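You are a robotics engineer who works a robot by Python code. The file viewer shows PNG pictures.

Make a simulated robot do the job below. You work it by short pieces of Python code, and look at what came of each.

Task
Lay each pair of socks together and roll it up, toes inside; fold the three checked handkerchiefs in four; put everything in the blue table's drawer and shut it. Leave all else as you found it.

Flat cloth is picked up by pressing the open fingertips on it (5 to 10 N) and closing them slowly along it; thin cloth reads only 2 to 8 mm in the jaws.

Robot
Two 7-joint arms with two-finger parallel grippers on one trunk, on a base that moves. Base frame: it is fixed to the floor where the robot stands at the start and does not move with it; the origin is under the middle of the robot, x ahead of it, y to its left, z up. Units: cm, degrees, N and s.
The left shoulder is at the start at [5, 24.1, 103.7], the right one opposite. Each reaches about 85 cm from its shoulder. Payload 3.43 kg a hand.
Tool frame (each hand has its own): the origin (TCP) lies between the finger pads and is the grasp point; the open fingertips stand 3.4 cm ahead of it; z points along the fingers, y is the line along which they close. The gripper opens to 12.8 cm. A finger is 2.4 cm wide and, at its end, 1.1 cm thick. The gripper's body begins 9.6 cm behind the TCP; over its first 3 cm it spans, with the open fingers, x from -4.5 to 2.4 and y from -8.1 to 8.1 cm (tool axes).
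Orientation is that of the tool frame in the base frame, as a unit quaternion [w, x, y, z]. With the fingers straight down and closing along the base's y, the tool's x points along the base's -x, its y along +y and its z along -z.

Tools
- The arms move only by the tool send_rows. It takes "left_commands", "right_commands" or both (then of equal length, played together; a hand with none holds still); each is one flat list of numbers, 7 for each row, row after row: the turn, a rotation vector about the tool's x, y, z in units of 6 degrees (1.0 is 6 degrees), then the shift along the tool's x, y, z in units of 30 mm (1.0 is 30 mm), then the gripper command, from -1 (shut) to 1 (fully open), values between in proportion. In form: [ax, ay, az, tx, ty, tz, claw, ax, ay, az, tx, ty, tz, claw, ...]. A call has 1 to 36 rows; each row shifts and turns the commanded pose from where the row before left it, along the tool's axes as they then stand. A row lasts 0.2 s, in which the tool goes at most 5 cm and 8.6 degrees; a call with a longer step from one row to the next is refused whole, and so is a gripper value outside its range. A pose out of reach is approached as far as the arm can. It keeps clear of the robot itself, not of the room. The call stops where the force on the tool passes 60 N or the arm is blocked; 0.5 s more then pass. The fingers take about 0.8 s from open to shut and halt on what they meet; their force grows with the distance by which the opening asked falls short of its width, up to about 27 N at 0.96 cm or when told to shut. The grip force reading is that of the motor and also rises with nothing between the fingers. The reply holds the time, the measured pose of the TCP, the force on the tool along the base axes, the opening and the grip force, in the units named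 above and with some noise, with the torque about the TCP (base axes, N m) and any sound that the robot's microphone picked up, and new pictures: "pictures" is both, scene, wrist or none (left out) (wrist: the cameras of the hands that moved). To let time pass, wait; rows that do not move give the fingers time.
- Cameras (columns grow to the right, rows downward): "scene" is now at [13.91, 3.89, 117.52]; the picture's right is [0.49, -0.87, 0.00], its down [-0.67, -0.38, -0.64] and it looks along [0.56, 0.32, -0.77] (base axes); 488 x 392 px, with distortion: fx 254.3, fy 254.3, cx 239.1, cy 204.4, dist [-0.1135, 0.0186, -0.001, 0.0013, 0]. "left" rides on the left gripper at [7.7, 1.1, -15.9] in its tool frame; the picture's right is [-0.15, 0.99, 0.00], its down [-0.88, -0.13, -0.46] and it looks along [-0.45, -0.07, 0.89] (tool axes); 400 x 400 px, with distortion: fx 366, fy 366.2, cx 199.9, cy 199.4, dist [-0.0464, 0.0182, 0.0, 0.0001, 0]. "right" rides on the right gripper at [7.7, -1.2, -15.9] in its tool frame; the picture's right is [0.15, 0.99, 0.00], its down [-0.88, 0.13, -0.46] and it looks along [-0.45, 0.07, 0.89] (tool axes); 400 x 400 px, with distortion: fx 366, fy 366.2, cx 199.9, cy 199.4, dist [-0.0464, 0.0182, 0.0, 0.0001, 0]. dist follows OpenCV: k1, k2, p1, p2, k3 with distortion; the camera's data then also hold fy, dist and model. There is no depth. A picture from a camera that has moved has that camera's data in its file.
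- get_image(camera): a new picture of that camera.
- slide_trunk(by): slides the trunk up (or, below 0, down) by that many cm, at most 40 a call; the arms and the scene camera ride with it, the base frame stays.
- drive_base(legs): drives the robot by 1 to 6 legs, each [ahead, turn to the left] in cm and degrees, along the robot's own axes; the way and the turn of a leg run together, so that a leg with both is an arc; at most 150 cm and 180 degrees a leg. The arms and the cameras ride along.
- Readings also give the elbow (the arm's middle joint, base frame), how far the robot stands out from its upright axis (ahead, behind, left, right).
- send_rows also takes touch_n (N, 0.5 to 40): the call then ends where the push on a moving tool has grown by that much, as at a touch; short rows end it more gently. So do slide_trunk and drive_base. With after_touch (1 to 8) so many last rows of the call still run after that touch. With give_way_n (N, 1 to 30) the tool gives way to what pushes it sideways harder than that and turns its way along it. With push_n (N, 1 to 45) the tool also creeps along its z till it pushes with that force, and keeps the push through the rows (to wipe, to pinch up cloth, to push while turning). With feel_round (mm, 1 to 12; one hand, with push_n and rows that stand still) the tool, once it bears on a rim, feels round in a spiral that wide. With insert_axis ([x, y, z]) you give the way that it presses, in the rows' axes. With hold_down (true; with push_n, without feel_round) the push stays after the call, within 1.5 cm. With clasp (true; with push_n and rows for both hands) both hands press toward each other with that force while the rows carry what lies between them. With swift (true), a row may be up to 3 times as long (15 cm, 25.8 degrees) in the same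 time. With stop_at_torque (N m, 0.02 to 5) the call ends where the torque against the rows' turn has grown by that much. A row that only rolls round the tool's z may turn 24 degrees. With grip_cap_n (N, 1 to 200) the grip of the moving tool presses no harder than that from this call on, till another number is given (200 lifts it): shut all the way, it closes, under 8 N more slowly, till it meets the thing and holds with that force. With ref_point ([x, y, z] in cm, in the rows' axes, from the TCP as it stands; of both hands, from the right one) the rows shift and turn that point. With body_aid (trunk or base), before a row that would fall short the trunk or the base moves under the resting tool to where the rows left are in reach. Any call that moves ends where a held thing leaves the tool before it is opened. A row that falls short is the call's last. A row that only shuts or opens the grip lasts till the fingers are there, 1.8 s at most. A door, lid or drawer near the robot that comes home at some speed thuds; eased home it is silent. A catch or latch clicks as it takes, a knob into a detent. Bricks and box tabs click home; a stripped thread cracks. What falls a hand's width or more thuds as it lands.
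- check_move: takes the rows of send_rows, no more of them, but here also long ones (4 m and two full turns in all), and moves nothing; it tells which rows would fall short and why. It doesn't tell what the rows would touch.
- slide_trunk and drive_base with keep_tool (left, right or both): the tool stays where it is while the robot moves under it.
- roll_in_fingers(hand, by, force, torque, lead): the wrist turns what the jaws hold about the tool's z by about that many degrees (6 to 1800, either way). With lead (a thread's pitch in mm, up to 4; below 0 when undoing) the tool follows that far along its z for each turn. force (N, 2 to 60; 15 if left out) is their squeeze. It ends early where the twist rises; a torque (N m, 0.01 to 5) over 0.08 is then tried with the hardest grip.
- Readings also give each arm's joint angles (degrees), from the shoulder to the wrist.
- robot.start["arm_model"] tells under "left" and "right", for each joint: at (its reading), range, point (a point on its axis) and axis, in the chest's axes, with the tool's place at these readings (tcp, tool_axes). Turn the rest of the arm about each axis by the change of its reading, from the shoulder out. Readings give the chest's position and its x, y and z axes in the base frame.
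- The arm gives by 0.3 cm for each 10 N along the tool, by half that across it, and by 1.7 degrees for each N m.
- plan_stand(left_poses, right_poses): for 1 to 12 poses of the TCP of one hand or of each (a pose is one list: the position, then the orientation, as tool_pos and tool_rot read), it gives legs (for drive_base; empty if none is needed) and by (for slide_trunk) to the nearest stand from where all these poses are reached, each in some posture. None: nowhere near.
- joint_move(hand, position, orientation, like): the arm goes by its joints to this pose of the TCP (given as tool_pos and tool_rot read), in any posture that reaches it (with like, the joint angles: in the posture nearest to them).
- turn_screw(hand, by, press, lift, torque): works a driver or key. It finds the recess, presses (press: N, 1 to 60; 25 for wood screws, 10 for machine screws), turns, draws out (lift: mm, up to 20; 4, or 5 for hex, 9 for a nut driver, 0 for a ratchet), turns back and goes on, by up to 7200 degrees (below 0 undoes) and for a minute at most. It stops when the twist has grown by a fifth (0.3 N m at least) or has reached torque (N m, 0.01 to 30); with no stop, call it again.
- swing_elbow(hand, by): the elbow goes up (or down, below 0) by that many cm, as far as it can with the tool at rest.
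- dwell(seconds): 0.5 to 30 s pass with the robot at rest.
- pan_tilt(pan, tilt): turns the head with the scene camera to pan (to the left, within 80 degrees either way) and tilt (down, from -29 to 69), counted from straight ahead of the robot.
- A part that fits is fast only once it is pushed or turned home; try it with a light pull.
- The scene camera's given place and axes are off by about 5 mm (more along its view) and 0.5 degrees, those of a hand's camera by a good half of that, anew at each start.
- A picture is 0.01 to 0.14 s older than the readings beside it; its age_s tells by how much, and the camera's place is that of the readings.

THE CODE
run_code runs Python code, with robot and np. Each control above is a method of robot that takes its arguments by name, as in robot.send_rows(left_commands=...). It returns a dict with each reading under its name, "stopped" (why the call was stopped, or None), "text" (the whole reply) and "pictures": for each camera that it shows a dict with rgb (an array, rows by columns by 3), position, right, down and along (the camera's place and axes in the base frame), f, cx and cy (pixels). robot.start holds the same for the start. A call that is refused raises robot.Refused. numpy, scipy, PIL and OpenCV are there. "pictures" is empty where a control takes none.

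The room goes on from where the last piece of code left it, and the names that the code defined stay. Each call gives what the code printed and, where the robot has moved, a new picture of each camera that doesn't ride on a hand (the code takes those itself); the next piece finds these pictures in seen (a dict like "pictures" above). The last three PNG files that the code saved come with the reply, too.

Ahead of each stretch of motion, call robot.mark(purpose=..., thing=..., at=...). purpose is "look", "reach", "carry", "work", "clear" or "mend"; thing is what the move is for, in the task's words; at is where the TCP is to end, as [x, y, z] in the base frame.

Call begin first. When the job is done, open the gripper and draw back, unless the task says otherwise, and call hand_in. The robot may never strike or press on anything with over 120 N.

Request:
begin()

```text
The code runs in /workdir/runs/start0.
clock: 0.0
left_tool_pos: [41.56, 43.58, 89.0]
left_tool_rot: [0.0, 0.0, 1.0, 0.0]
left_ft_force: [0.0, 0.0, 0.0]
left_torque: [0.0, 0.0, 0.0]
left_opening: 12.79
left_gripper_force: 0.0
left_joint angles: [-22.6, 119.2, 18.2, 99.8, 115.6, -79.1, 17.7]
left_elbow: [12.8, 50.9, 117.4]
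right_tool_pos: [43.93, 3.29, 83.62]
right_tool_rot: [0.0, 0.001, 1.0, 0.0]
right_ft_force: [0.0, 0.0, 0.0]
right_torque: [0.0, 0.0, 0.0]
right_opening: 12.79
right_gripper_force: 0.1
right_joint angles: [91.9, 6.5, -86.0, 84.9, -88.5, 94.3, -101.4]
right_elbow: [35.99, -25.6, 104.9]
trunk travel left (down, up): [-20.8, 19.3]
robot x, y, heading: [-0.28, 0.2, -0.1]
stands out: [48.0, 28.0, 58.0, 31.0]
chest position: [0.0, -0.0, 103.71]
chest axes: [[1.0, 0.0, 0.0], [0.0, 1.0, 0.0], [0.0, 0.0, 1.0]]
head pan, tilt: [29.4, 50.0]
at 0 s; pictures: scene
```

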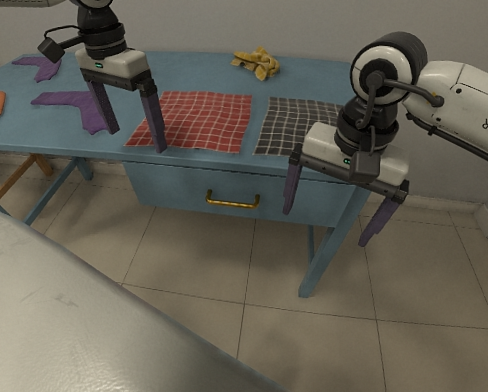

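```python
import cv2, json
from PIL import Image
print({k:(v if k not in('pictures','arm_model','text') else '...') for k,v in robot.start.items()})
print(robot.start['arm_model'])
p=robot.start['pictures']['scene']
print({k:v for k,v in p.items() if k!='rgb'})
def save(p,name,s=2):
    im=p['rgb'] if isinstance(p,dict) else p
    im=cv2.resize(np.ascontiguousarray(im),None,fx=s,fy=s,interpolation=cv2.INTER_CUBIC)
    Image.fromarray(im).save(name)
save(p,'s0.png',3)
print([m for m in dir(robot) if not m.startswith('_')])
```

```text
{'stopped': None, 'text': '...', 'clock': 0.0, 'left_tool_pos': [41.56, 43.58, 89.0], 'left_tool_rot': [0.0, 0.0, 1.0, 0.0], 'left_ft_force': [0.0, 0.0, 0.0], 'left_torque': [0.0, 0.0, 0.0], 'left_opening': 12.79, 'left_gripper_force': 0.0, 'left_joint angles': [-22.6, 119.2, 18.2, 99.8, 115.6, -79.1, 17.7], 'left_elbow': [12.8, 50.9, 117.4], 'right_tool_pos': [43.93, 3.29, 83.62], 'right_tool_rot': [0.0, 0.001, 1.0, 0.0], 'right_ft_force': [0.0, 0.0, 0.0], 'right_torque': [0.0, 0.0, 0.0], 'right_opening': 12.79, 'right_gripper_force': 0.1, 'right_joint angles': [91.9, 6.5, -86.0, 84.9, -88.5, 94.3, -101.4], 'right_elbow': [35.99, -25.6, 104.9], 'trunk travel left (down, up)': [-20.8, 19.3], 'robot x, y, heading': [-0.28, 0.2, -0.1], 'stands out': [48.0, 28.0, 58.0, 31.0], 'chest position': [0.0, -0.0, 103.71], 'chest axes': [[1.0, 0.0, 0.0], [0.0, 1.0, 0.0], [0.0, 0.0, 1.0]], 'head pan, tilt': [29.4, 50.0], 'pictures': '...', 'arm_model': '...'}
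{'left': {'at': [-22.64, 119.18, 18.18, 99.8, 115.59, -79.07, 17.72], 'range': [[-66.0, 170.0], [-23.0, 147.0], [-147.0, 147.0], [2.0, 144.0], [-164.0, 164.0], [-115.0, 115.0], [-172.0, 172.0]], 'point': [[5.0, 17.67, 0.0], [5.0, 24.11, 0.0], [6.75, 32.23, 4.19], [12.78, 50.88, 13.72], [22.47, 49.68, 12.75], [41.55, 43.59, 8.89], [41.55, 43.59, 3.39]], 'axis': [[0.0, -1.0, 0.0], [0.923, 0.0, -0.3849], [-0.1877, -0.8731, -0.45], [-0.0313, 0.4632, -0.8857], [-0.9354, 0.2986, 0.1892], [-0.3041, -0.9526, 0.0001], [-0.0003, 0.0002, 1.0]], 'slides': [False, False, False, False, False, False, False], 'tcp': [41.56, 43.58, -14.71], 'tool_axes': [[-1.0, -0.0003, -0.0003], [-0.0003, 1.0, -0.0002], [0.0003, -0.0002, -1.0]]}, 'right': {'at': [91.92, 6.48, -86.01, 84.86, -88.47, 94.33, -101.44], 'range': [[-66.0, 170.0], [-23.0, 147.0], [-147.0, 147.0], [2.0, 144.0], [-164.0, 164.0], [-115.0, 115.0], [-172.0, 172.0]], 'point': [[5.0, -17.68, 0.0], [5.0, -24.12, 0.0], [14.24, -25.16, 0.31], [36.01, -25.63, 1.18], [39.87, -16.65, 1.96], [43.93, 3.28, 3.51], [43.93, 3.28, -1.99]], 'axis': [[0.0, -1.0, 0.0], [0.0334, 0.0, -0.9994], [0.9931, -0.1129, 0.0332], [-0.0412, -0.0691, 0.9968], [0.1988, 0.9771, 0.076], [-0.9799, 0.1993, 0.0], [0.0, 0.0004, -1.0]], 'slides': [False, False, False, False, False, False, False], 'tcp': [43.93, 3.29, -20.09], 'tool_axes': [[-1.0, 0.001, 0.0], [0.001, 1.0, 0.0004], [0.0, 0.0004, -1.0]]}}
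{'position': array([ 13.91,   3.89, 117.52]), 'right': array([ 0.4907, -0.8713,  0.    ]), 'down': array([-0.6672, -0.3757, -0.6432]), 'along': array([ 0.5604,  0.3156, -0.7657]), 'f': 254.3, 'cx': 239.1, 'cy': 204.4, 'fy': 254.3, 'dist': array([-0.1135,  0.0186, -0.001 ,  0.0013,  0.    ]), 'model': 'radial', 'age_s': 0.088}
['Refused', 'start']
at 0 s; pictures: s0.png
```

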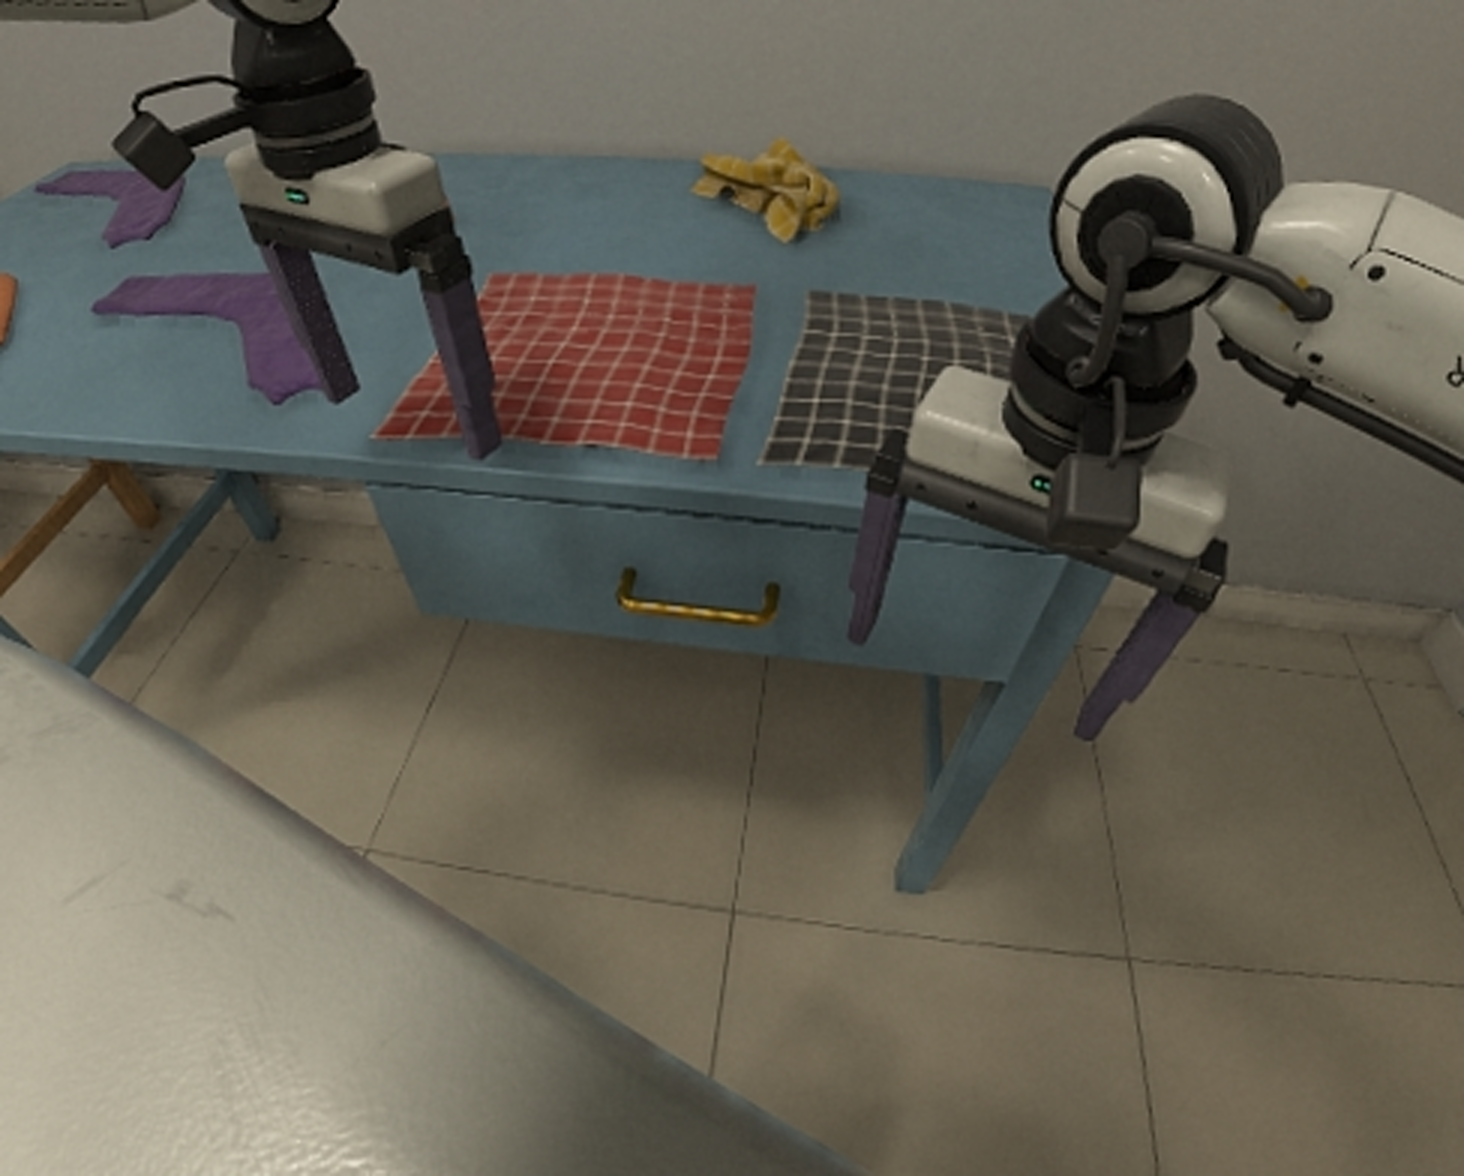

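```python
P0=robot.start['pictures']['scene']
wl=robot.get_image(camera='left'); wr=robot.get_image(camera='right')
print(wl.keys()); 
W0l=wl['pictures']['left']; W0r=wr['pictures']['right']
save(np.hstack([W0l['rgb'],W0r['rgb']]),'w.png',2)
robot.mark(purpose='look',thing='socks and handkerchiefs',at=[41.6,43.6,89])
r=robot.pan_tilt(pan=68,tilt=35)
P1=r['pictures']['scene']; save(P1,'s1.png',3)
print(r['text'])
```

```text
dict_keys(['stopped', 'text', 'taken', 'pictures'])
clock: 1.4
left_tool_pos: [41.56, 43.58, 89.0]
left_tool_rot: [0.0, 0.0, 1.0, 0.0]
left_ft_force: [0.0, -0.2, 0.0]
left_torque: [0.02, -0.01, 0.0]
left_opening: 12.79
left_gripper_force: 0.0
left_joint angles: [-22.6, 119.2, 18.2, 99.8, 115.6, -79.1, 17.7]
left_elbow: [12.8, 50.9, 117.4]
right_tool_pos: [43.93, 3.29, 83.61]
right_tool_rot: [0.0, 0.001, 1.0, 0.0]
right_ft_force: [0.1, 0.1, 0.0]
right_torque: [-0.01, 0.02, 0.01]
right_opening: 12.79
right_gripper_force: 0.0
right_joint angles: [91.9, 6.5, -86.0, 84.9, -88.5, 94.3, -101.4]
right_elbow: [35.99, -25.6, 104.9]
trunk travel left (down, up): [-20.8, 19.3]
robot x, y, heading: [-0.28, 0.2, -0.1]
stands out: [48.0, 28.0, 58.0, 31.0]
chest position: [0.0, -0.0, 103.71]
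chest axes: [[1.0, 0.0, 0.0], [0.0, 1.0, 0.0], [0.0, 0.0, 1.0]]
head pan, tilt: [68.0, 35.1]
at 1 s; pictures: scene, w.png, s1.png
```

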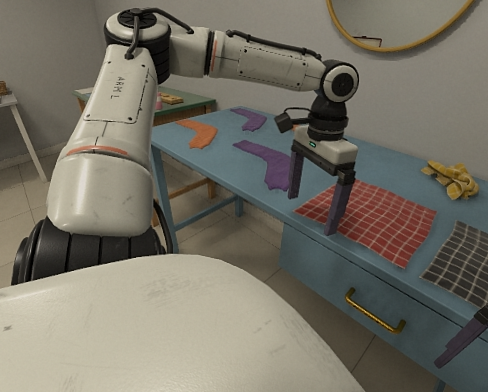

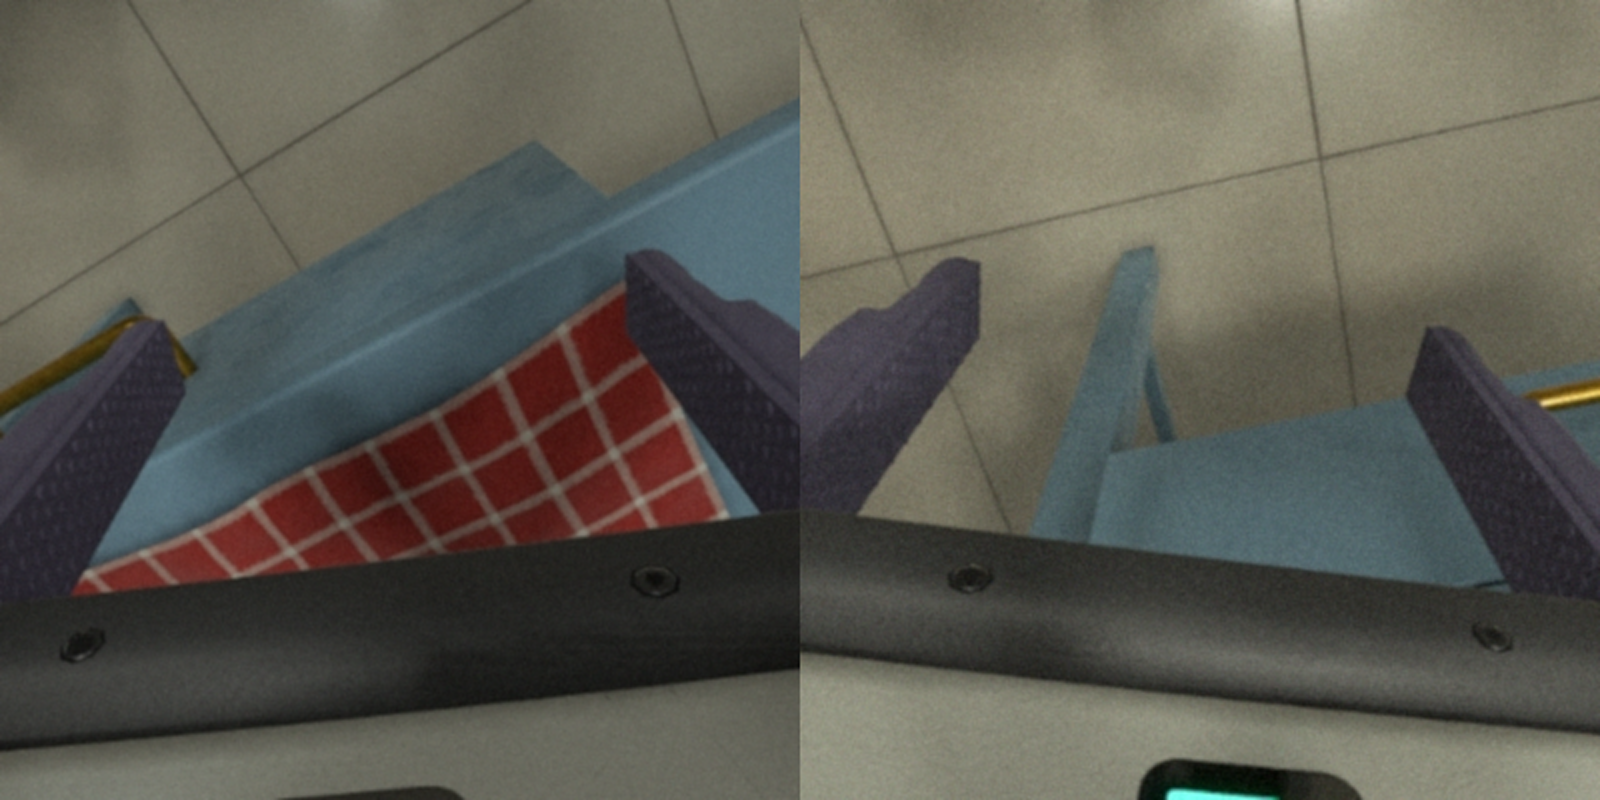

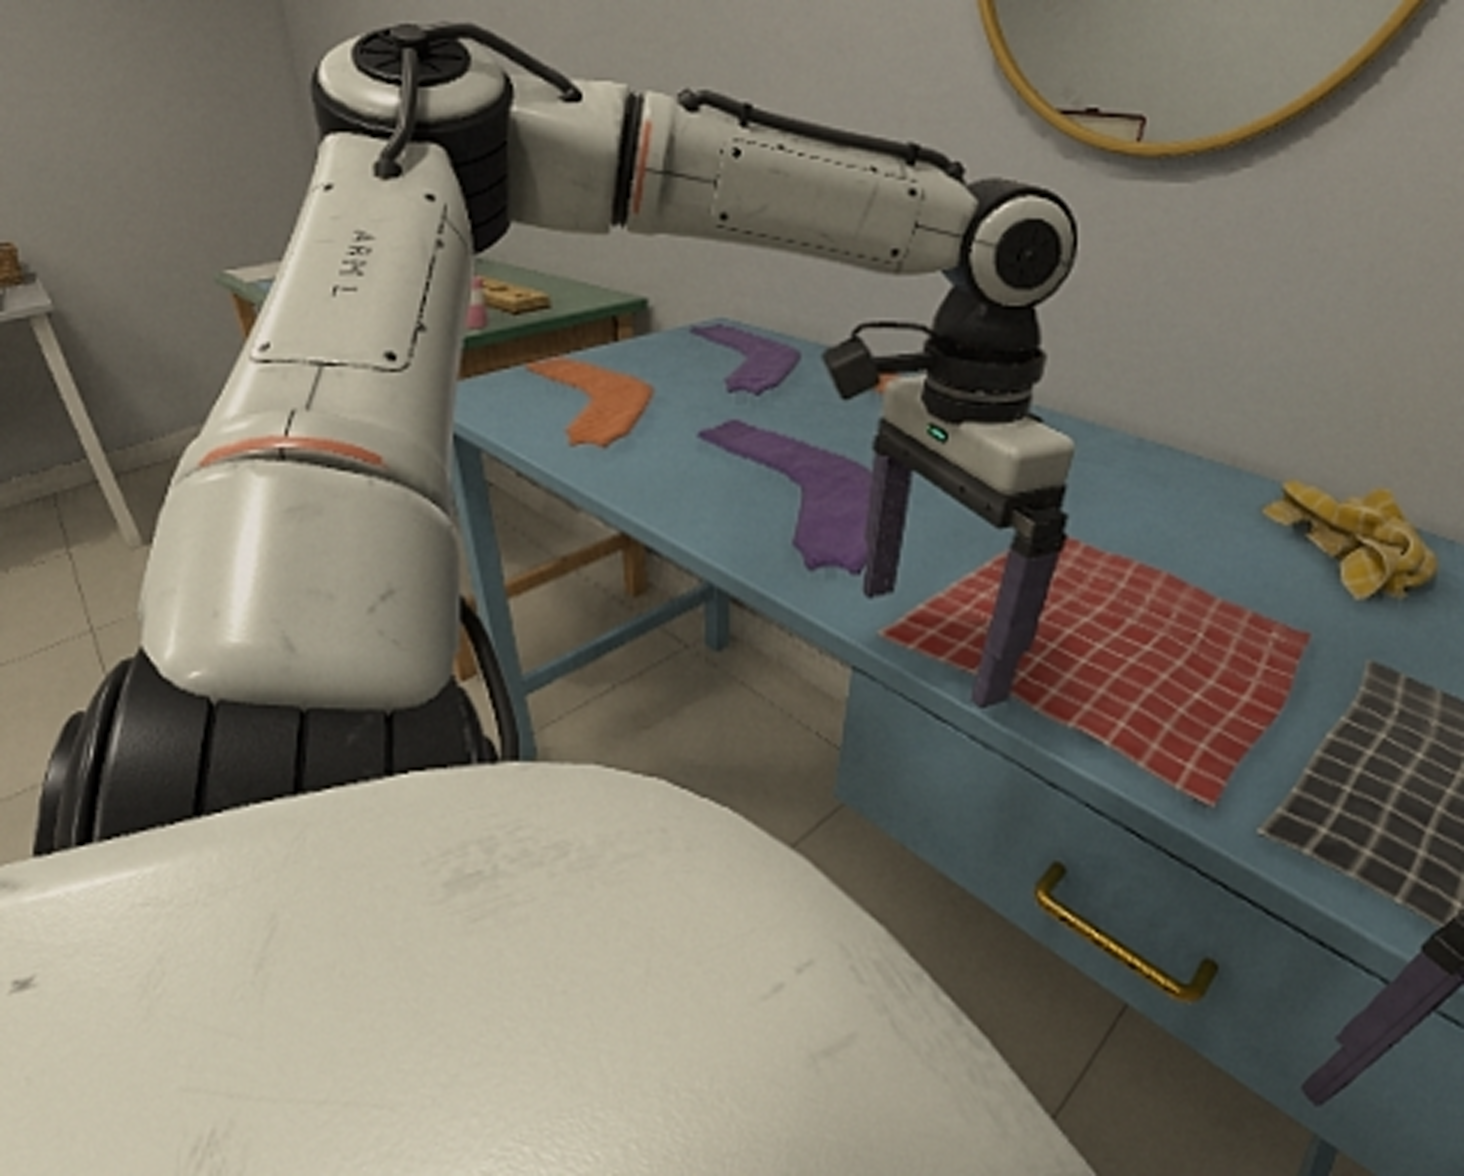

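```python
from scipy.spatial.transform import Rotation as Rot
np.set_printoptions(precision=2,suppress=True,linewidth=160)
def Kof(p): return np.array([[p['f'],0,p['cx']],[0,p.get('fy',p['f']),p['cy']],[0,0,1.]])
def Rof(p): return np.array([p['right'],p['down'],p['along']],float)
def ray(p,u,v):
    n=cv2.undistortPointsIter(np.array([[[u,v]]],float),Kof(p),np.array(p['dist'],float),None,None,(3,100,1e-9))[0,0]
    d=Rof(p).T@np.array([n[0],n[1],1.]); return np.array(p['position'],float),d/np.linalg.norm(d)
def onz(p,u,v,z):
    o,d=ray(p,u,v); return o+d*(z-o[2])/d[2]
def proj(p,X):
    X=np.atleast_2d(np.array(X,float)); c=(X-p['position'])@Rof(p).T
    x=c[:,0]/c[:,2]; y=c[:,1]/c[:,2]; k1,k2,p1,p2,k3=p['dist']; r2=x*x+y*y
    s=1+k1*r2+k2*r2**2+k3*r2**3
    xd=x*s+2*p1*x*y+p2*(r2+2*x*x); yd=y*s+p1*(r2+2*y*y)+2*p2*x*y
    uv=np.stack([p['f']*xd+p['cx'],p.get('fy',p['f'])*yd+p['cy']],1)
    uv[(c[:,2]<=0)|(r2>4)]=-1e4
    return uv
def tri(obs):
    A=np.zeros((3,3));b=np.zeros(3);rs=[]
    for p,u,v in obs:
        o,d=ray(p,u,v);M=np.eye(3)-np.outer(d,d);A+=M;b+=M@o;rs.append((o,M))
    X=np.linalg.solve(A,b); return X,[round(float(np.linalg.norm(M@(X-o))),2) for o,M in rs]
def crop(p,u0,v0,u1,v1,name,s=8,step=10):
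    im=cv2.resize(np.ascontiguousarray(p['rgb'][v0:v1,u0:u1]),None,fx=s,fy=s,interpolation=cv2.INTER_CUBIC)
    for u in range((u0//step+1)*step,u1,step):
        x=int((u-u0+.5)*s); cv2.line(im,(x,0),(x,8),(255,255,0),1); cv2.putText(im,str(u),(x-12,20),0,0.4,(255,255,0),1)
    for v in range((v0//step+1)*step,v1,step):
        y=int((v-v0+.5)*s); cv2.line(im,(0,y),(8,y),(255,255,0),1); cv2.putText(im,str(v),(10,y+4),0,0.4,(255,255,0),1)
    Image.fromarray(im).save(name)
# red's near-left corner and grid points
print(tri([(P0,373/3-.33,437/3-.33),(W0l,313.5,140.5)]))
print(tri([(P1,880/3-.33,633/3-.33),(W0l,313.5,140.5)]))
# drawer front lower left corner
print(tri([(P0,422/3-.33,612/3-.33),(W0l,266.5,70)]))
print('leg foot',tri([(P0,897/3-.33,889/3-.33),(W0r,(1153-800)/2,246/2)]), onz(P0,897/3-.33,889/3-.33,0))
print('drawer lower right',tri([(P0,1003/3-.33,680/3-.33),(W0r,(1110-800)/2,455/2)]))
crop(P0,110,80,280,160,'c.png')
save(W0l,'wl.png',3)
```

```text
(array([42.34, 51.04, 82.03]), [0.04, 0.04])
(array([42.49, 51.19, 81.5 ]), [0.0, 0.0])
(array([40.38, 51.25, 62.79]), [0.11, 0.11])
leg foot (array([63.38,  0.01,  2.7 ]), [0.32, 0.32]) [64.55  0.25  0.  ]
drawer lower right (array([57.83,  0.57, 65.02]), [0.28, 0.28])
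at 1 s; pictures: c.png, wl.png
```

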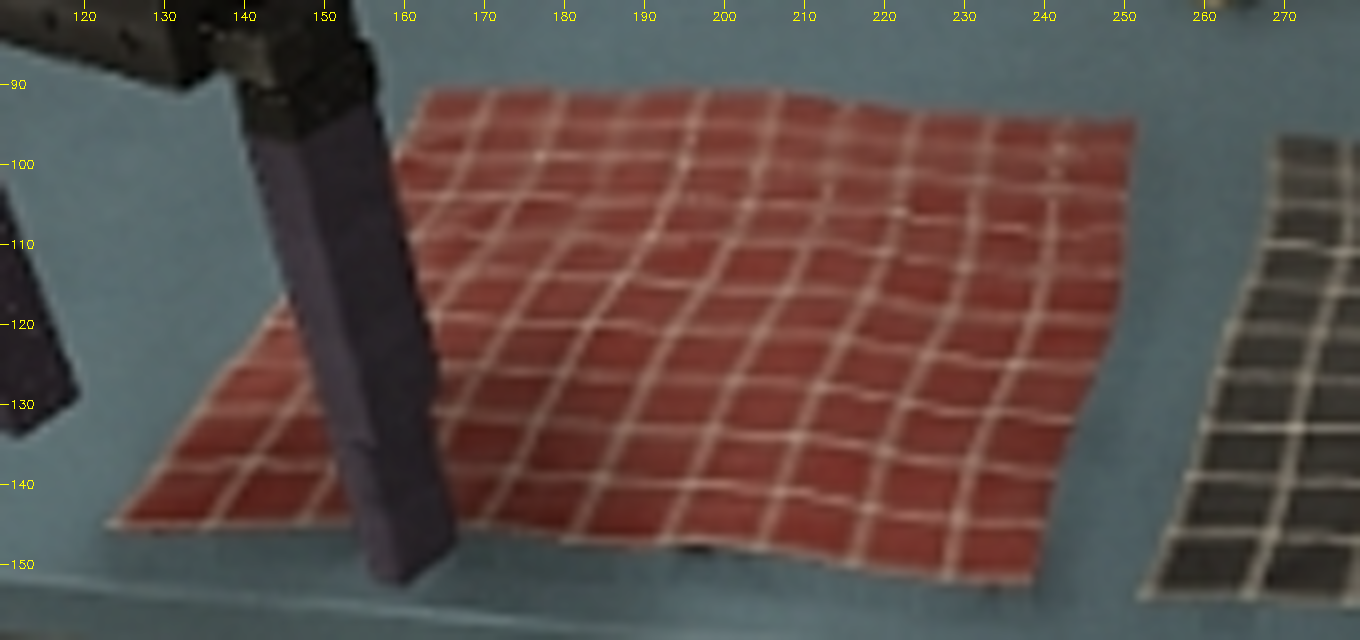

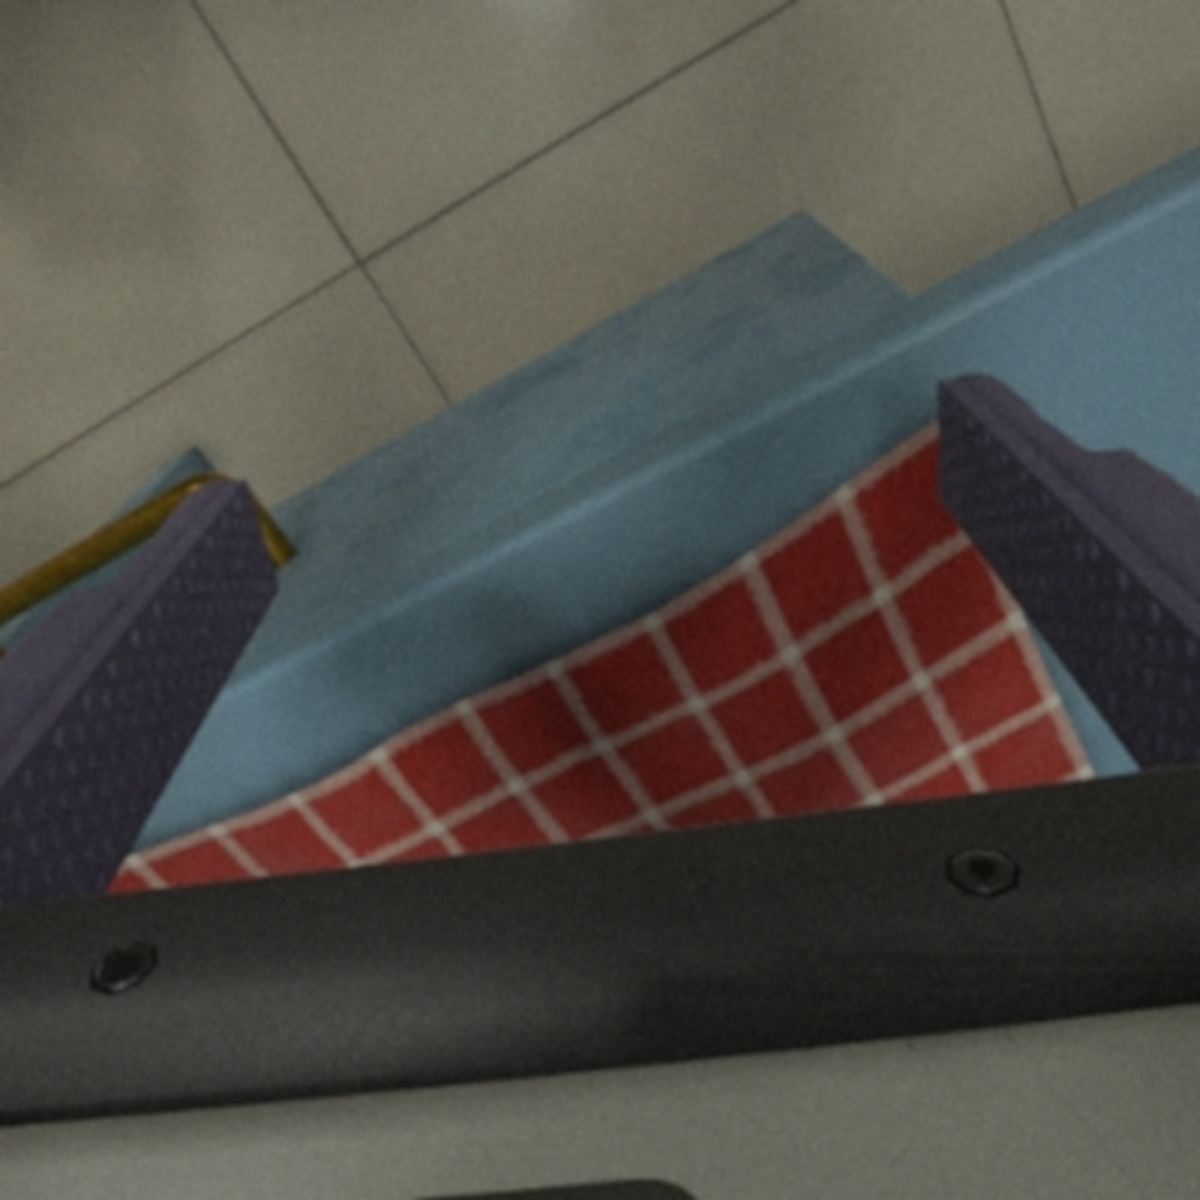

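```python
wi={1:(843,490),2:(750,560),4:(555,670),5:(465,705),6:(378,752),7:(293,798),8:(213,830),9:(133,860)}
si={1:(210,526),2:(302,524),4:(486,527),5:(572,540),6:(668,546),7:(763,548),8:(858,565),9:(950,577)}
for k in wi:
    print(k,tri([(W0l,wi[k][0]/3-.33,wi[k][1]/3-.33),(P0,110+si[k][0]/8-.44,80+si[k][1]/8-.44)]))
ZT=81
e=[onz(P0,u/3-.33,v/3-.33,ZT) for u,v in [(10,437),(380,463),(860,505)]]
e+=[onz(W0l,u/3-.33,v/3-.33,ZT) for u,v in [(230,692),(1190,182)]]
e+=[onz(P1,u/3-.33,v/3-.33,ZT) for u,v in [(460,420),(860,650),(1400,975)]]
e=np.array(e);print(e)
c=np.polyfit(e[:,1],e[:,0],1);print(c,np.degrees(np.arctan(-c[0])))
print('far',[onz(P0,u/3-.33,v/3-.33,ZT) for u,v in [(75,163),(450,153),(1045,187)]], onz(P1,722/3,319/3,ZT))
```

```text
1 (array([43.86, 48.86, 81.69]), [0.14, 0.14])
2 (array([45.41, 46.63, 81.49]), [0.14, 0.14])
4 (array([47.79, 41.54, 81.5 ]), [0.2, 0.2])
5 (array([48.63, 39.06, 81.33]), [0.23, 0.23])
6 (array([49.8 , 36.46, 81.26]), [0.24, 0.24])
7 (array([50.87, 33.86, 81.39]), [0.26, 0.26])
8 (array([51.8 , 31.22, 81.14]), [0.25, 0.25])
9 (array([52.54, 28.61, 81.17]), [0.28, 0.28])
[[ 27.42  84.48  81.  ]
 [ 41.08  49.34  81.  ]
 [ 54.49  15.12  81.  ]
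 [ 47.31  33.12  81.  ]
 [ 38.15  56.56  81.  ]
 [ 14.94 118.28  81.  ]
 [ 40.08  50.34  81.  ]
 [ 53.45  12.06  81.  ]]
[-0.37 59.23] 20.517342477258694
far [array([ 72.69, 158.05,  81.  ]), array([96.88, 94.83, 81.  ]), array([125.59,  17.53,  81.  ])] [ 70.97 155.55  81.  ]
at 1 s; pictures: none, as the robot has not moved
```

```python
TH=np.radians(21.0)
RT=np.array([[np.cos(TH),-np.sin(TH),0],[np.sin(TH),np.cos(TH),0],[0,0,1]])  # table->base
def T2B(p): return np.array(p,float)@RT.T
def B2T(p): return np.array(p,float)@RT
def top(p,a0,a1,b0,b1,z=None,s=8,grid=10,name=None):
    z=ZT if z is None else z
    aa=a1-(np.arange(int((a1-a0)*s))+.5)/s; bb=b1-(np.arange(int((b1-b0)*s))+.5)/s
    A,B=np.meshgrid(aa,bb,indexing='ij')
    uv=proj(p,T2B(np.stack([A.ravel(),B.ravel(),np.full(A.size,z)],1))).astype(np.float32)
    im=cv2.remap(np.ascontiguousarray(p['rgb']),uv[:,0].reshape(A.shape),uv[:,1].reshape(A.shape),cv2.INTER_CUBIC)
    if grid:
        ov=im.copy()
        for a in np.arange(np.ceil(a0/grid)*grid,a1,grid):
            y=int((a1-a)*s); cv2.line(ov,(0,y),(im.shape[1],y),(255,255,255),1)
        for b in np.arange(np.ceil(b0/grid)*grid,b1,grid):
            x=int((b1-b)*s); cv2.line(ov,(x,0),(x,im.shape[0]),(255,255,255),1)
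        im=cv2.addWeighted(im,.75,ov,.25,0)
        for a in np.arange(np.ceil(a0/grid)*grid,a1,grid):
            cv2.putText(im,'%g'%a,(2,int((a1-a)*s)-2),0,0.45,(255,255,0),1)
        for b in np.arange(np.ceil(b0/grid)*grid,b1,grid):
            cv2.putText(im,'%g'%b,(int((b1-b)*s)+2,12),0,0.45,(255,255,0),1)
    if name: Image.fromarray(im).save(name)
    return im
top(P0,45,130,-45,130,name='t0.png'); top(P1,45,130,-45,130,name='t1.png');
```

```text
at 1 s; pictures: t0.png, t1.png
```

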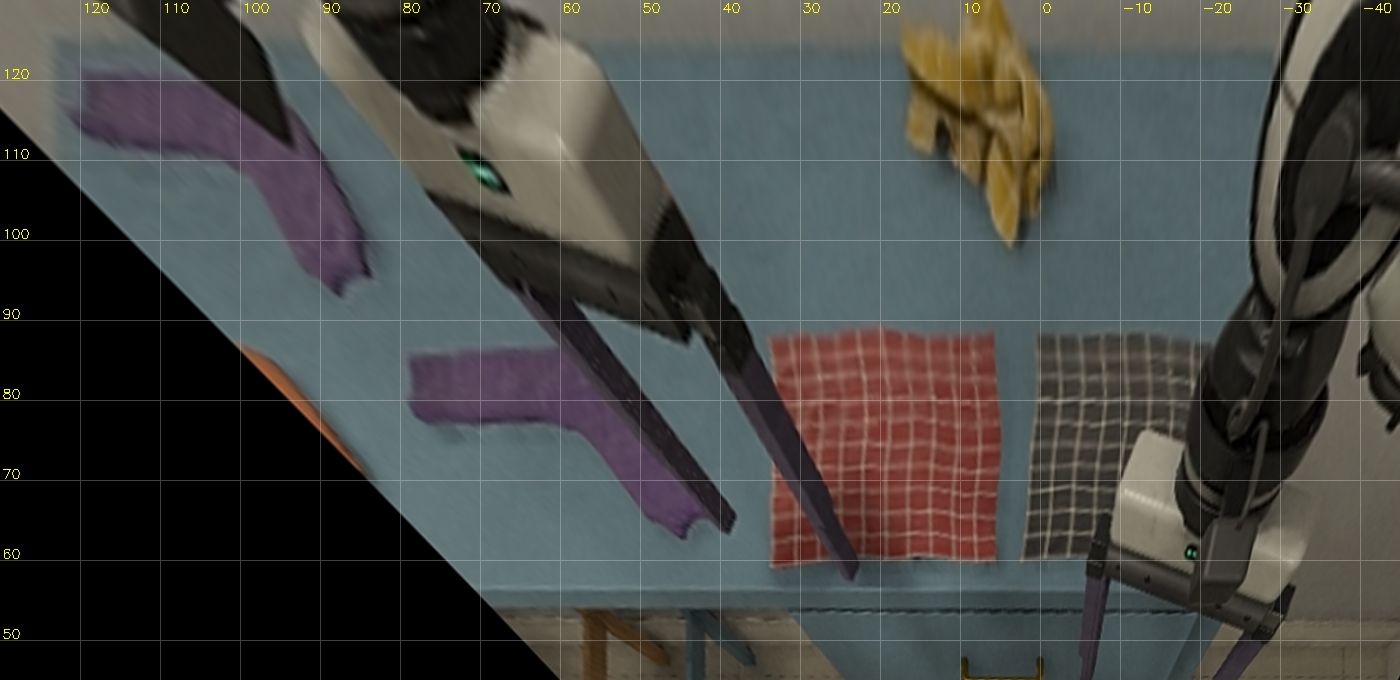

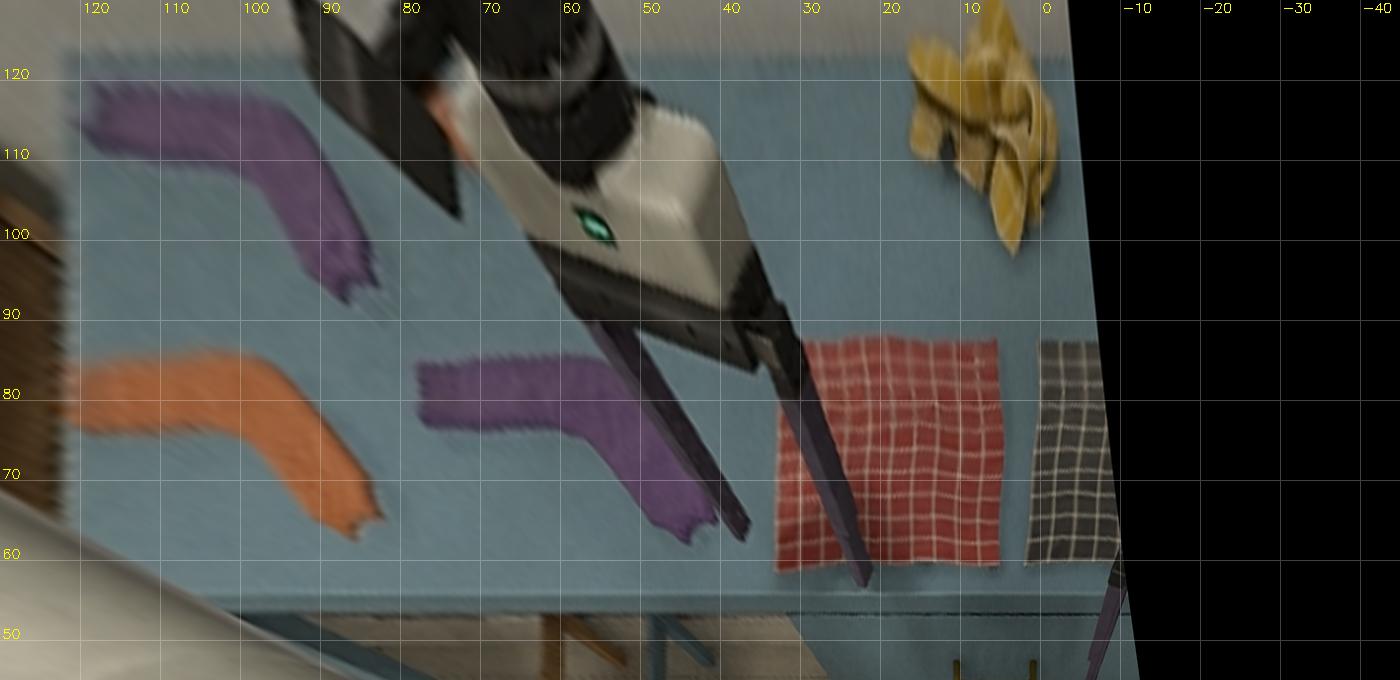

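```python
robot.mark(purpose='look',thing='way to the blue table',at=[41.6,43.6,89])
r=robot.pan_tilt(pan=0,tilt=69)
P2=r['pictures']['scene']; save(P2,'s2.png',3)
print({k:v for k,v in P2.items() if k!='rgb'})
```

```text
{'position': array([ 12.73,  -0.  , 115.27]), 'right': array([-0., -1.,  0.]), 'down': array([-0.93,  0.  , -0.36]), 'along': array([ 0.36, -0.  , -0.93]), 'f': 254.3, 'cx': 239.1, 'cy': 204.4, 'fy': 254.3, 'dist': array([-0.11,  0.02, -0.  ,  0.  ,  0.  ]), 'model': 'radial', 'age_s': 0.072}
at 3 s; pictures: scene, s2.png
```

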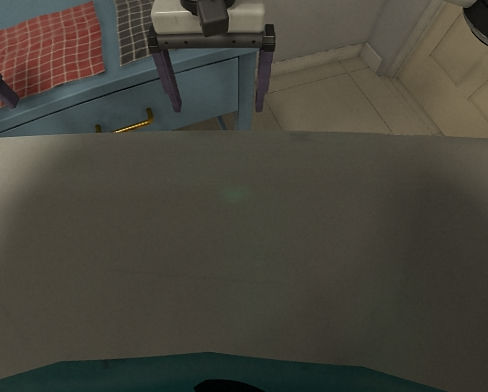

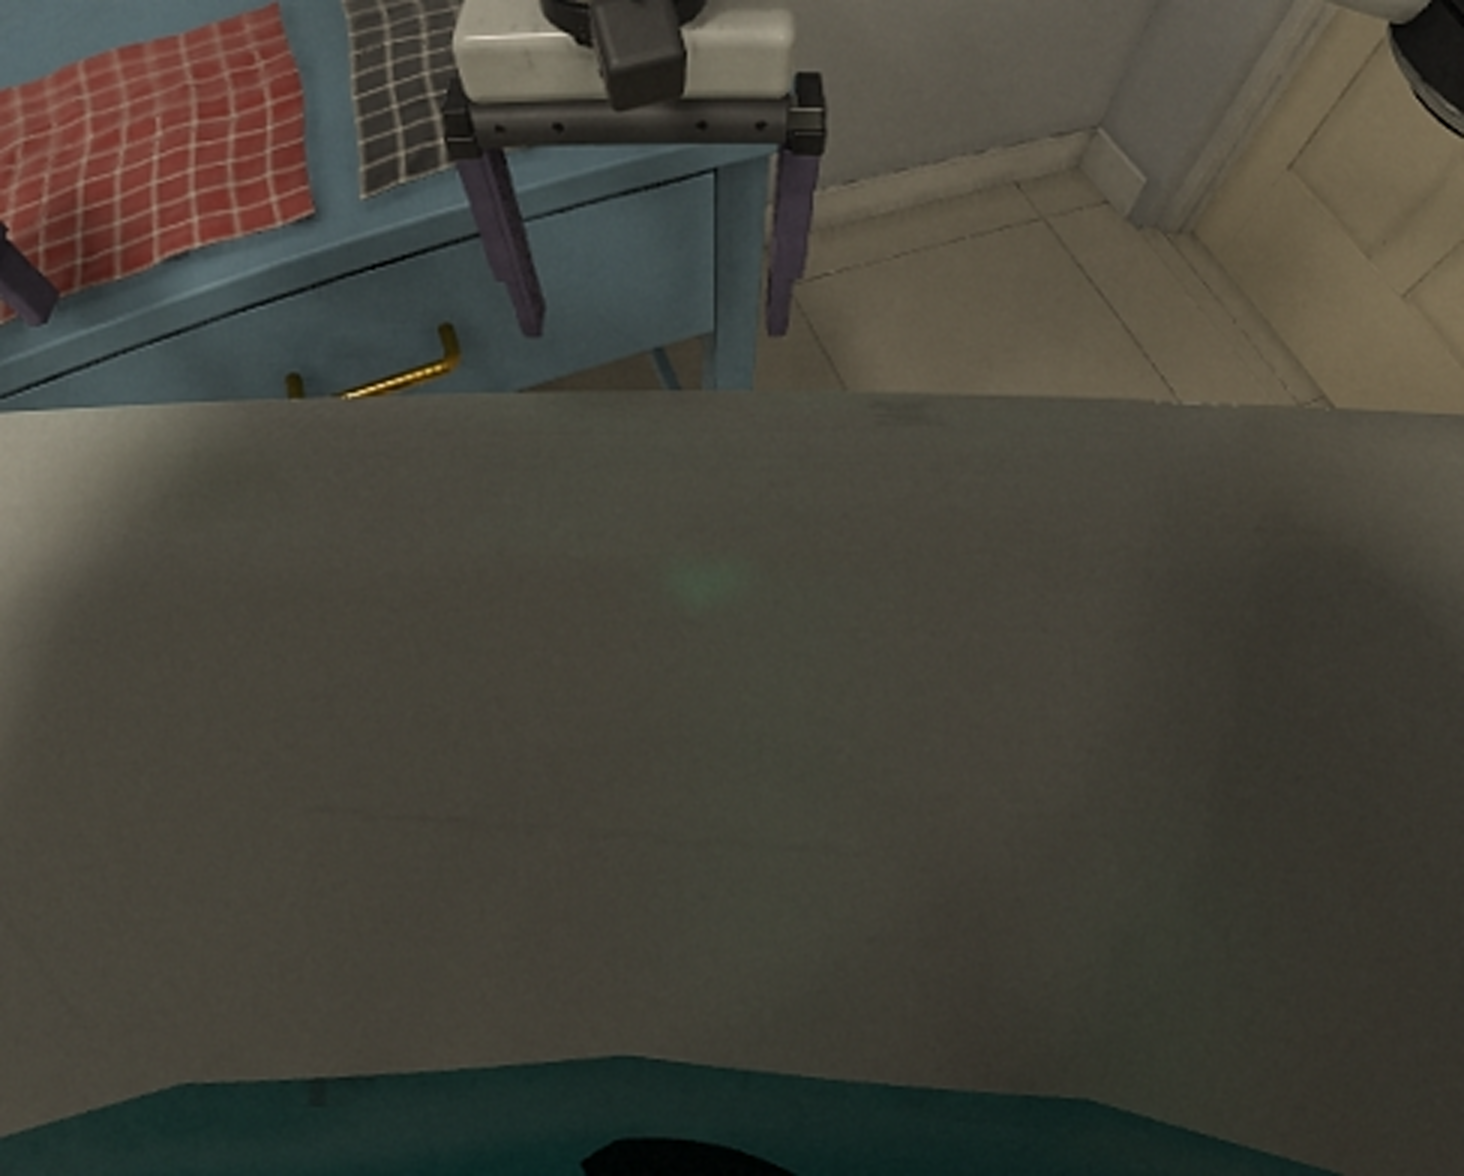

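```python
from scipy.optimize import least_squares
from scipy.spatial.transform import Slerp
AM=robot.start['arm_model']
def fk(h,q,full=False):
    m=AM[h]; R=np.eye(3); t=np.zeros(3); pts=[];axs=[]
    for i in range(7):
        ax=np.array(m['axis'][i]);ax/=np.linalg.norm(ax); p=np.array(m['point'][i])
        pts.append(R@p+t); axs.append(R@ax)
        Ri=Rot.from_rotvec(ax*np.radians(q[i]-m['at'][i])).as_matrix()
        t=R@(p-Ri@p)+t; R=R@Ri
    Rt=Rot.from_matrix(R@np.array(m['tool_axes']).T).as_matrix()
    pos=R@np.array(m['tcp'])+t
    return (pos,Rt,np.array(pts),np.array(axs)) if full else (pos,Rt)
for h in ('left','right'):
    p,R,pts,axs=fk(h,np.zeros(7),True); print(h,p,'\n',R,'\n',pts,'\n',axs)
ST=dict(r)
def q2R(q): return Rot.from_quat([q[1],q[2],q[3],q[0]]).as_matrix()
def R2q(R):
    q=Rot.from_matrix(R).as_quat(); return [q[3],q[0],q[1],q[2]]
# roll test about tool z from here
for s in (1,-1):
    print(robot.check_move(right_commands=[0,0,0,0,0,-4,1]+[0,0,s*4,0,0,0,1]*18)['text'])
```

```text
left [  5.01  24.1  -84.61] 
 [[-1.  0.  0.]
 [ 0.  1. -0.]
 [-0. -0. -1.]] 
 [[  5.    17.67   0.  ]
 [  5.    24.11   0.  ]
 [  5.    24.12  -9.3 ]
 [  7.    24.11 -31.01]
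 [  5.    24.11 -40.61]
 [  5.    24.11 -61.01]
 [  5.    24.11 -66.51]] 
 [[ 0. -1.  0.]
 [ 1.  0.  0.]
 [-0. -0.  1.]
 [ 0. -1.  0.]
 [-0. -0.  1.]
 [-0. -1.  0.]
 [-0.  0.  1.]]
right [  5.   -24.11 -84.6 ] 
 [[-1. -0. -0.]
 [-0.  1. -0.]
 [ 0. -0. -1.]] 
 [[  5.   -17.68   0.  ]
 [  5.   -24.12   0.  ]
 [  5.   -24.11  -9.3 ]
 [  7.   -24.11 -31.  ]
 [  5.   -24.11 -40.61]
 [  5.   -24.11 -61.  ]
 [  5.   -24.11 -66.5 ]] 
 [[ 0. -1.  0.]
 [-1.  0.  0.]
 [-0. -0. -1.]
 [ 0. -1.  0.]
 [-0. -0. -1.]
 [ 0. -1.  0.]
 [-0. -0. -1.]]
right hand would fall short: row 15, 16, 17, 18, 19 (row 15: joint 3, 7 at its end (1 is at the shoulder); short by 0.2 cm and 21.0 degrees; another posture of the arm reaches the last pose; with body_aid the robot looks for a place from which the rows are in reach)
right hand would fall short: row 5, 6, 7, 8, 9, 10, 11, 12 (row 5: joint 6, 7 at its end (1 is at the shoulder); short by 0.2 cm and 26.0 degrees; another posture of the arm reaches the last pose; with body_aid the robot looks for a place from which the rows are in reach)
at 3 s; pictures: scene
```

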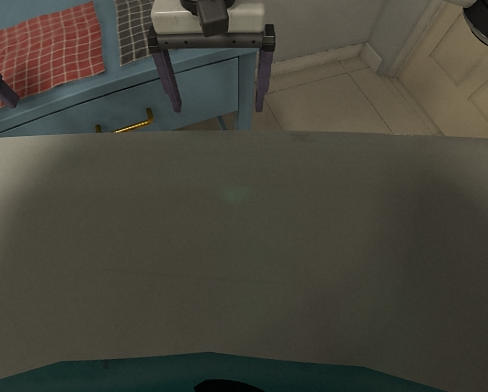

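```python
RNG={h:np.array(AM[h]['range']) for h in AM}
def ik(h,pos,R,q0,w=0.002,marg=3):
    lo,hi=RNG[h][:,0]+marg,RNG[h][:,1]-marg
    q0=np.clip(np.array(q0,float),lo+1e-3,hi-1e-3)
    def f(q):
        p,Rt=fk(h,q); return np.r_[p-pos,Rot.from_matrix(R.T@Rt).as_rotvec()*20,w*(q-q0)]
    s=least_squares(f,q0,bounds=(lo,hi),max_nfev=60); e=f(s.x)
    return s.x,np.linalg.norm(e[:3]),np.degrees(np.linalg.norm(e[3:6])/20)
R_DOWN=np.diag([-1.,1,-1])
def ori(yaw=0,pitch=0,roll=0):
    """table frame. yaw about vertical (ccw), pitch: fingers lean forward (about closing axis), roll: fingers lean to the left (about tool x)"""
    return (Rot.from_euler('z',yaw,degrees=True)*Rot.from_euler('y',-pitch,degrees=True)*Rot.from_euler('x',roll,degrees=True)).as_matrix()@R_DOWN
def chest_pose(stand,p,R):
    a,b,hd,zc=stand; Rz=Rot.from_euler('z',hd,degrees=True).as_matrix()
    return Rz.T@(np.array(p,float)-[a,b,zc]),Rz.T@R
Q0={'left':[40,40,-20,60,0,-60,0],'right':[40,40,-20,60,0,-60,0]}
for A in (30,35,38):
  for nm,h,tip in [('pcuff','left',(114,117,81)),('ocuff','left',(114,75,81)),('ptoe','right',(98,89,81))]:
    for pit in range(0,70,5):
        R=ori(0,pit); p=np.array(tip)-R[:,2]*3.4
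        q,e,er=ik(h,*chest_pose((A,78,0,110),p,R),Q0[h])
        if e<.1 and er<.5 and q[3]>20: print(A,nm,pit,q.round()); break
    else: print(A,nm,'no')
```

```text
30 pcuff 55 [ 63.  16.  -7.  26.  30. -37. -19.]
30 ocuff no
30 ptoe 35 [ 76. -20. -73.  35.  36. -70.  57.]
35 pcuff 35 [ 73.  16.  -8.  20.  20. -59. -14.]
35 ocuff 55 [ 62. -20. -32.  29. -18. -47.  47.]
35 ptoe 25 [ 72. -20. -59.  41.  30. -84.  52.]
38 pcuff 30 [ 68.  18. -10.  33.  21. -71. -10.]
38 ocuff 40 [ 72. -20. -39.  22.   7. -59.  39.]
38 ptoe 15 [ 81. -20. -75.  34.  59. -84.  53.]
at 3 s; pictures: none, as the robot has not moved
```

```python
def upd(r):
    global ST
    ST=dict(ST); ST.update({k:v for k,v in r.items() if k not in ('pictures',)}); return r
def basepose():
    x,y,hd=ST['robot x, y, heading']; p=B2T([x,y,0]); return np.array([p[0],p[1],hd-np.degrees(TH)])
def pose(h):
    return B2T(ST[h+'_tool_pos']), RT.T@q2R(ST[h+'_tool_rot'])
def show(r=None):
    r=r or ST
    print('t',r['clock'],'stopped',r['stopped'],'base',basepose(),'zc',ST['chest position'][2])
    for h in ('left','right'):
        p,R=pose(h); print(' ',h,p,'z',R[:,2],'y',R[:,1],'open',ST[h+'_opening'],'gf',ST[h+'_gripper_force'],'F',B2T(ST[h+'_ft_force']),'q',ST[h+'_joint angles'])
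    for l in r['text'].split('\n'):
        if not any(l.startswith(k) for k in ('clock','left_','right_','trunk travel','robot x','stands','chest','head pan')) and l.strip(): print('  >',l)
robot.mark(purpose='reach',thing='socks',at=list(T2B([79,84,92])))
upd(robot.slide_trunk(by=8))
upd(robot.pan_tilt(pan=30,tilt=35))
r=upd(robot.drive_base(legs=[[0,60]])); show(r)
P3=r['pictures']['scene']; save(P3,'s.png',3)
```

```text
t 9.4 stopped None base [-0.27  0.2  40.1 ] zc 111.69
  left [ 3.58 60.1  97.03] z [ 0.  0. -1.] y [-0.65  0.76 -0.  ] open 12.79 gf 0.1 F [-1.02  1.25 -1.1 ] q [-22.5, 119.2, 18.1, 99.8, 115.6, -79.1, 17.7]
  right [31.42 30.9  91.61] z [ 0.  0. -1.] y [-0.65  0.76  0.  ] open 12.79 gf 0.1 F [-2.15  1.36  0.5 ] q [91.9, 6.4, -86.0, 84.8, -88.5, 94.4, -101.5]
at 9 s; pictures: scene, s.png
```

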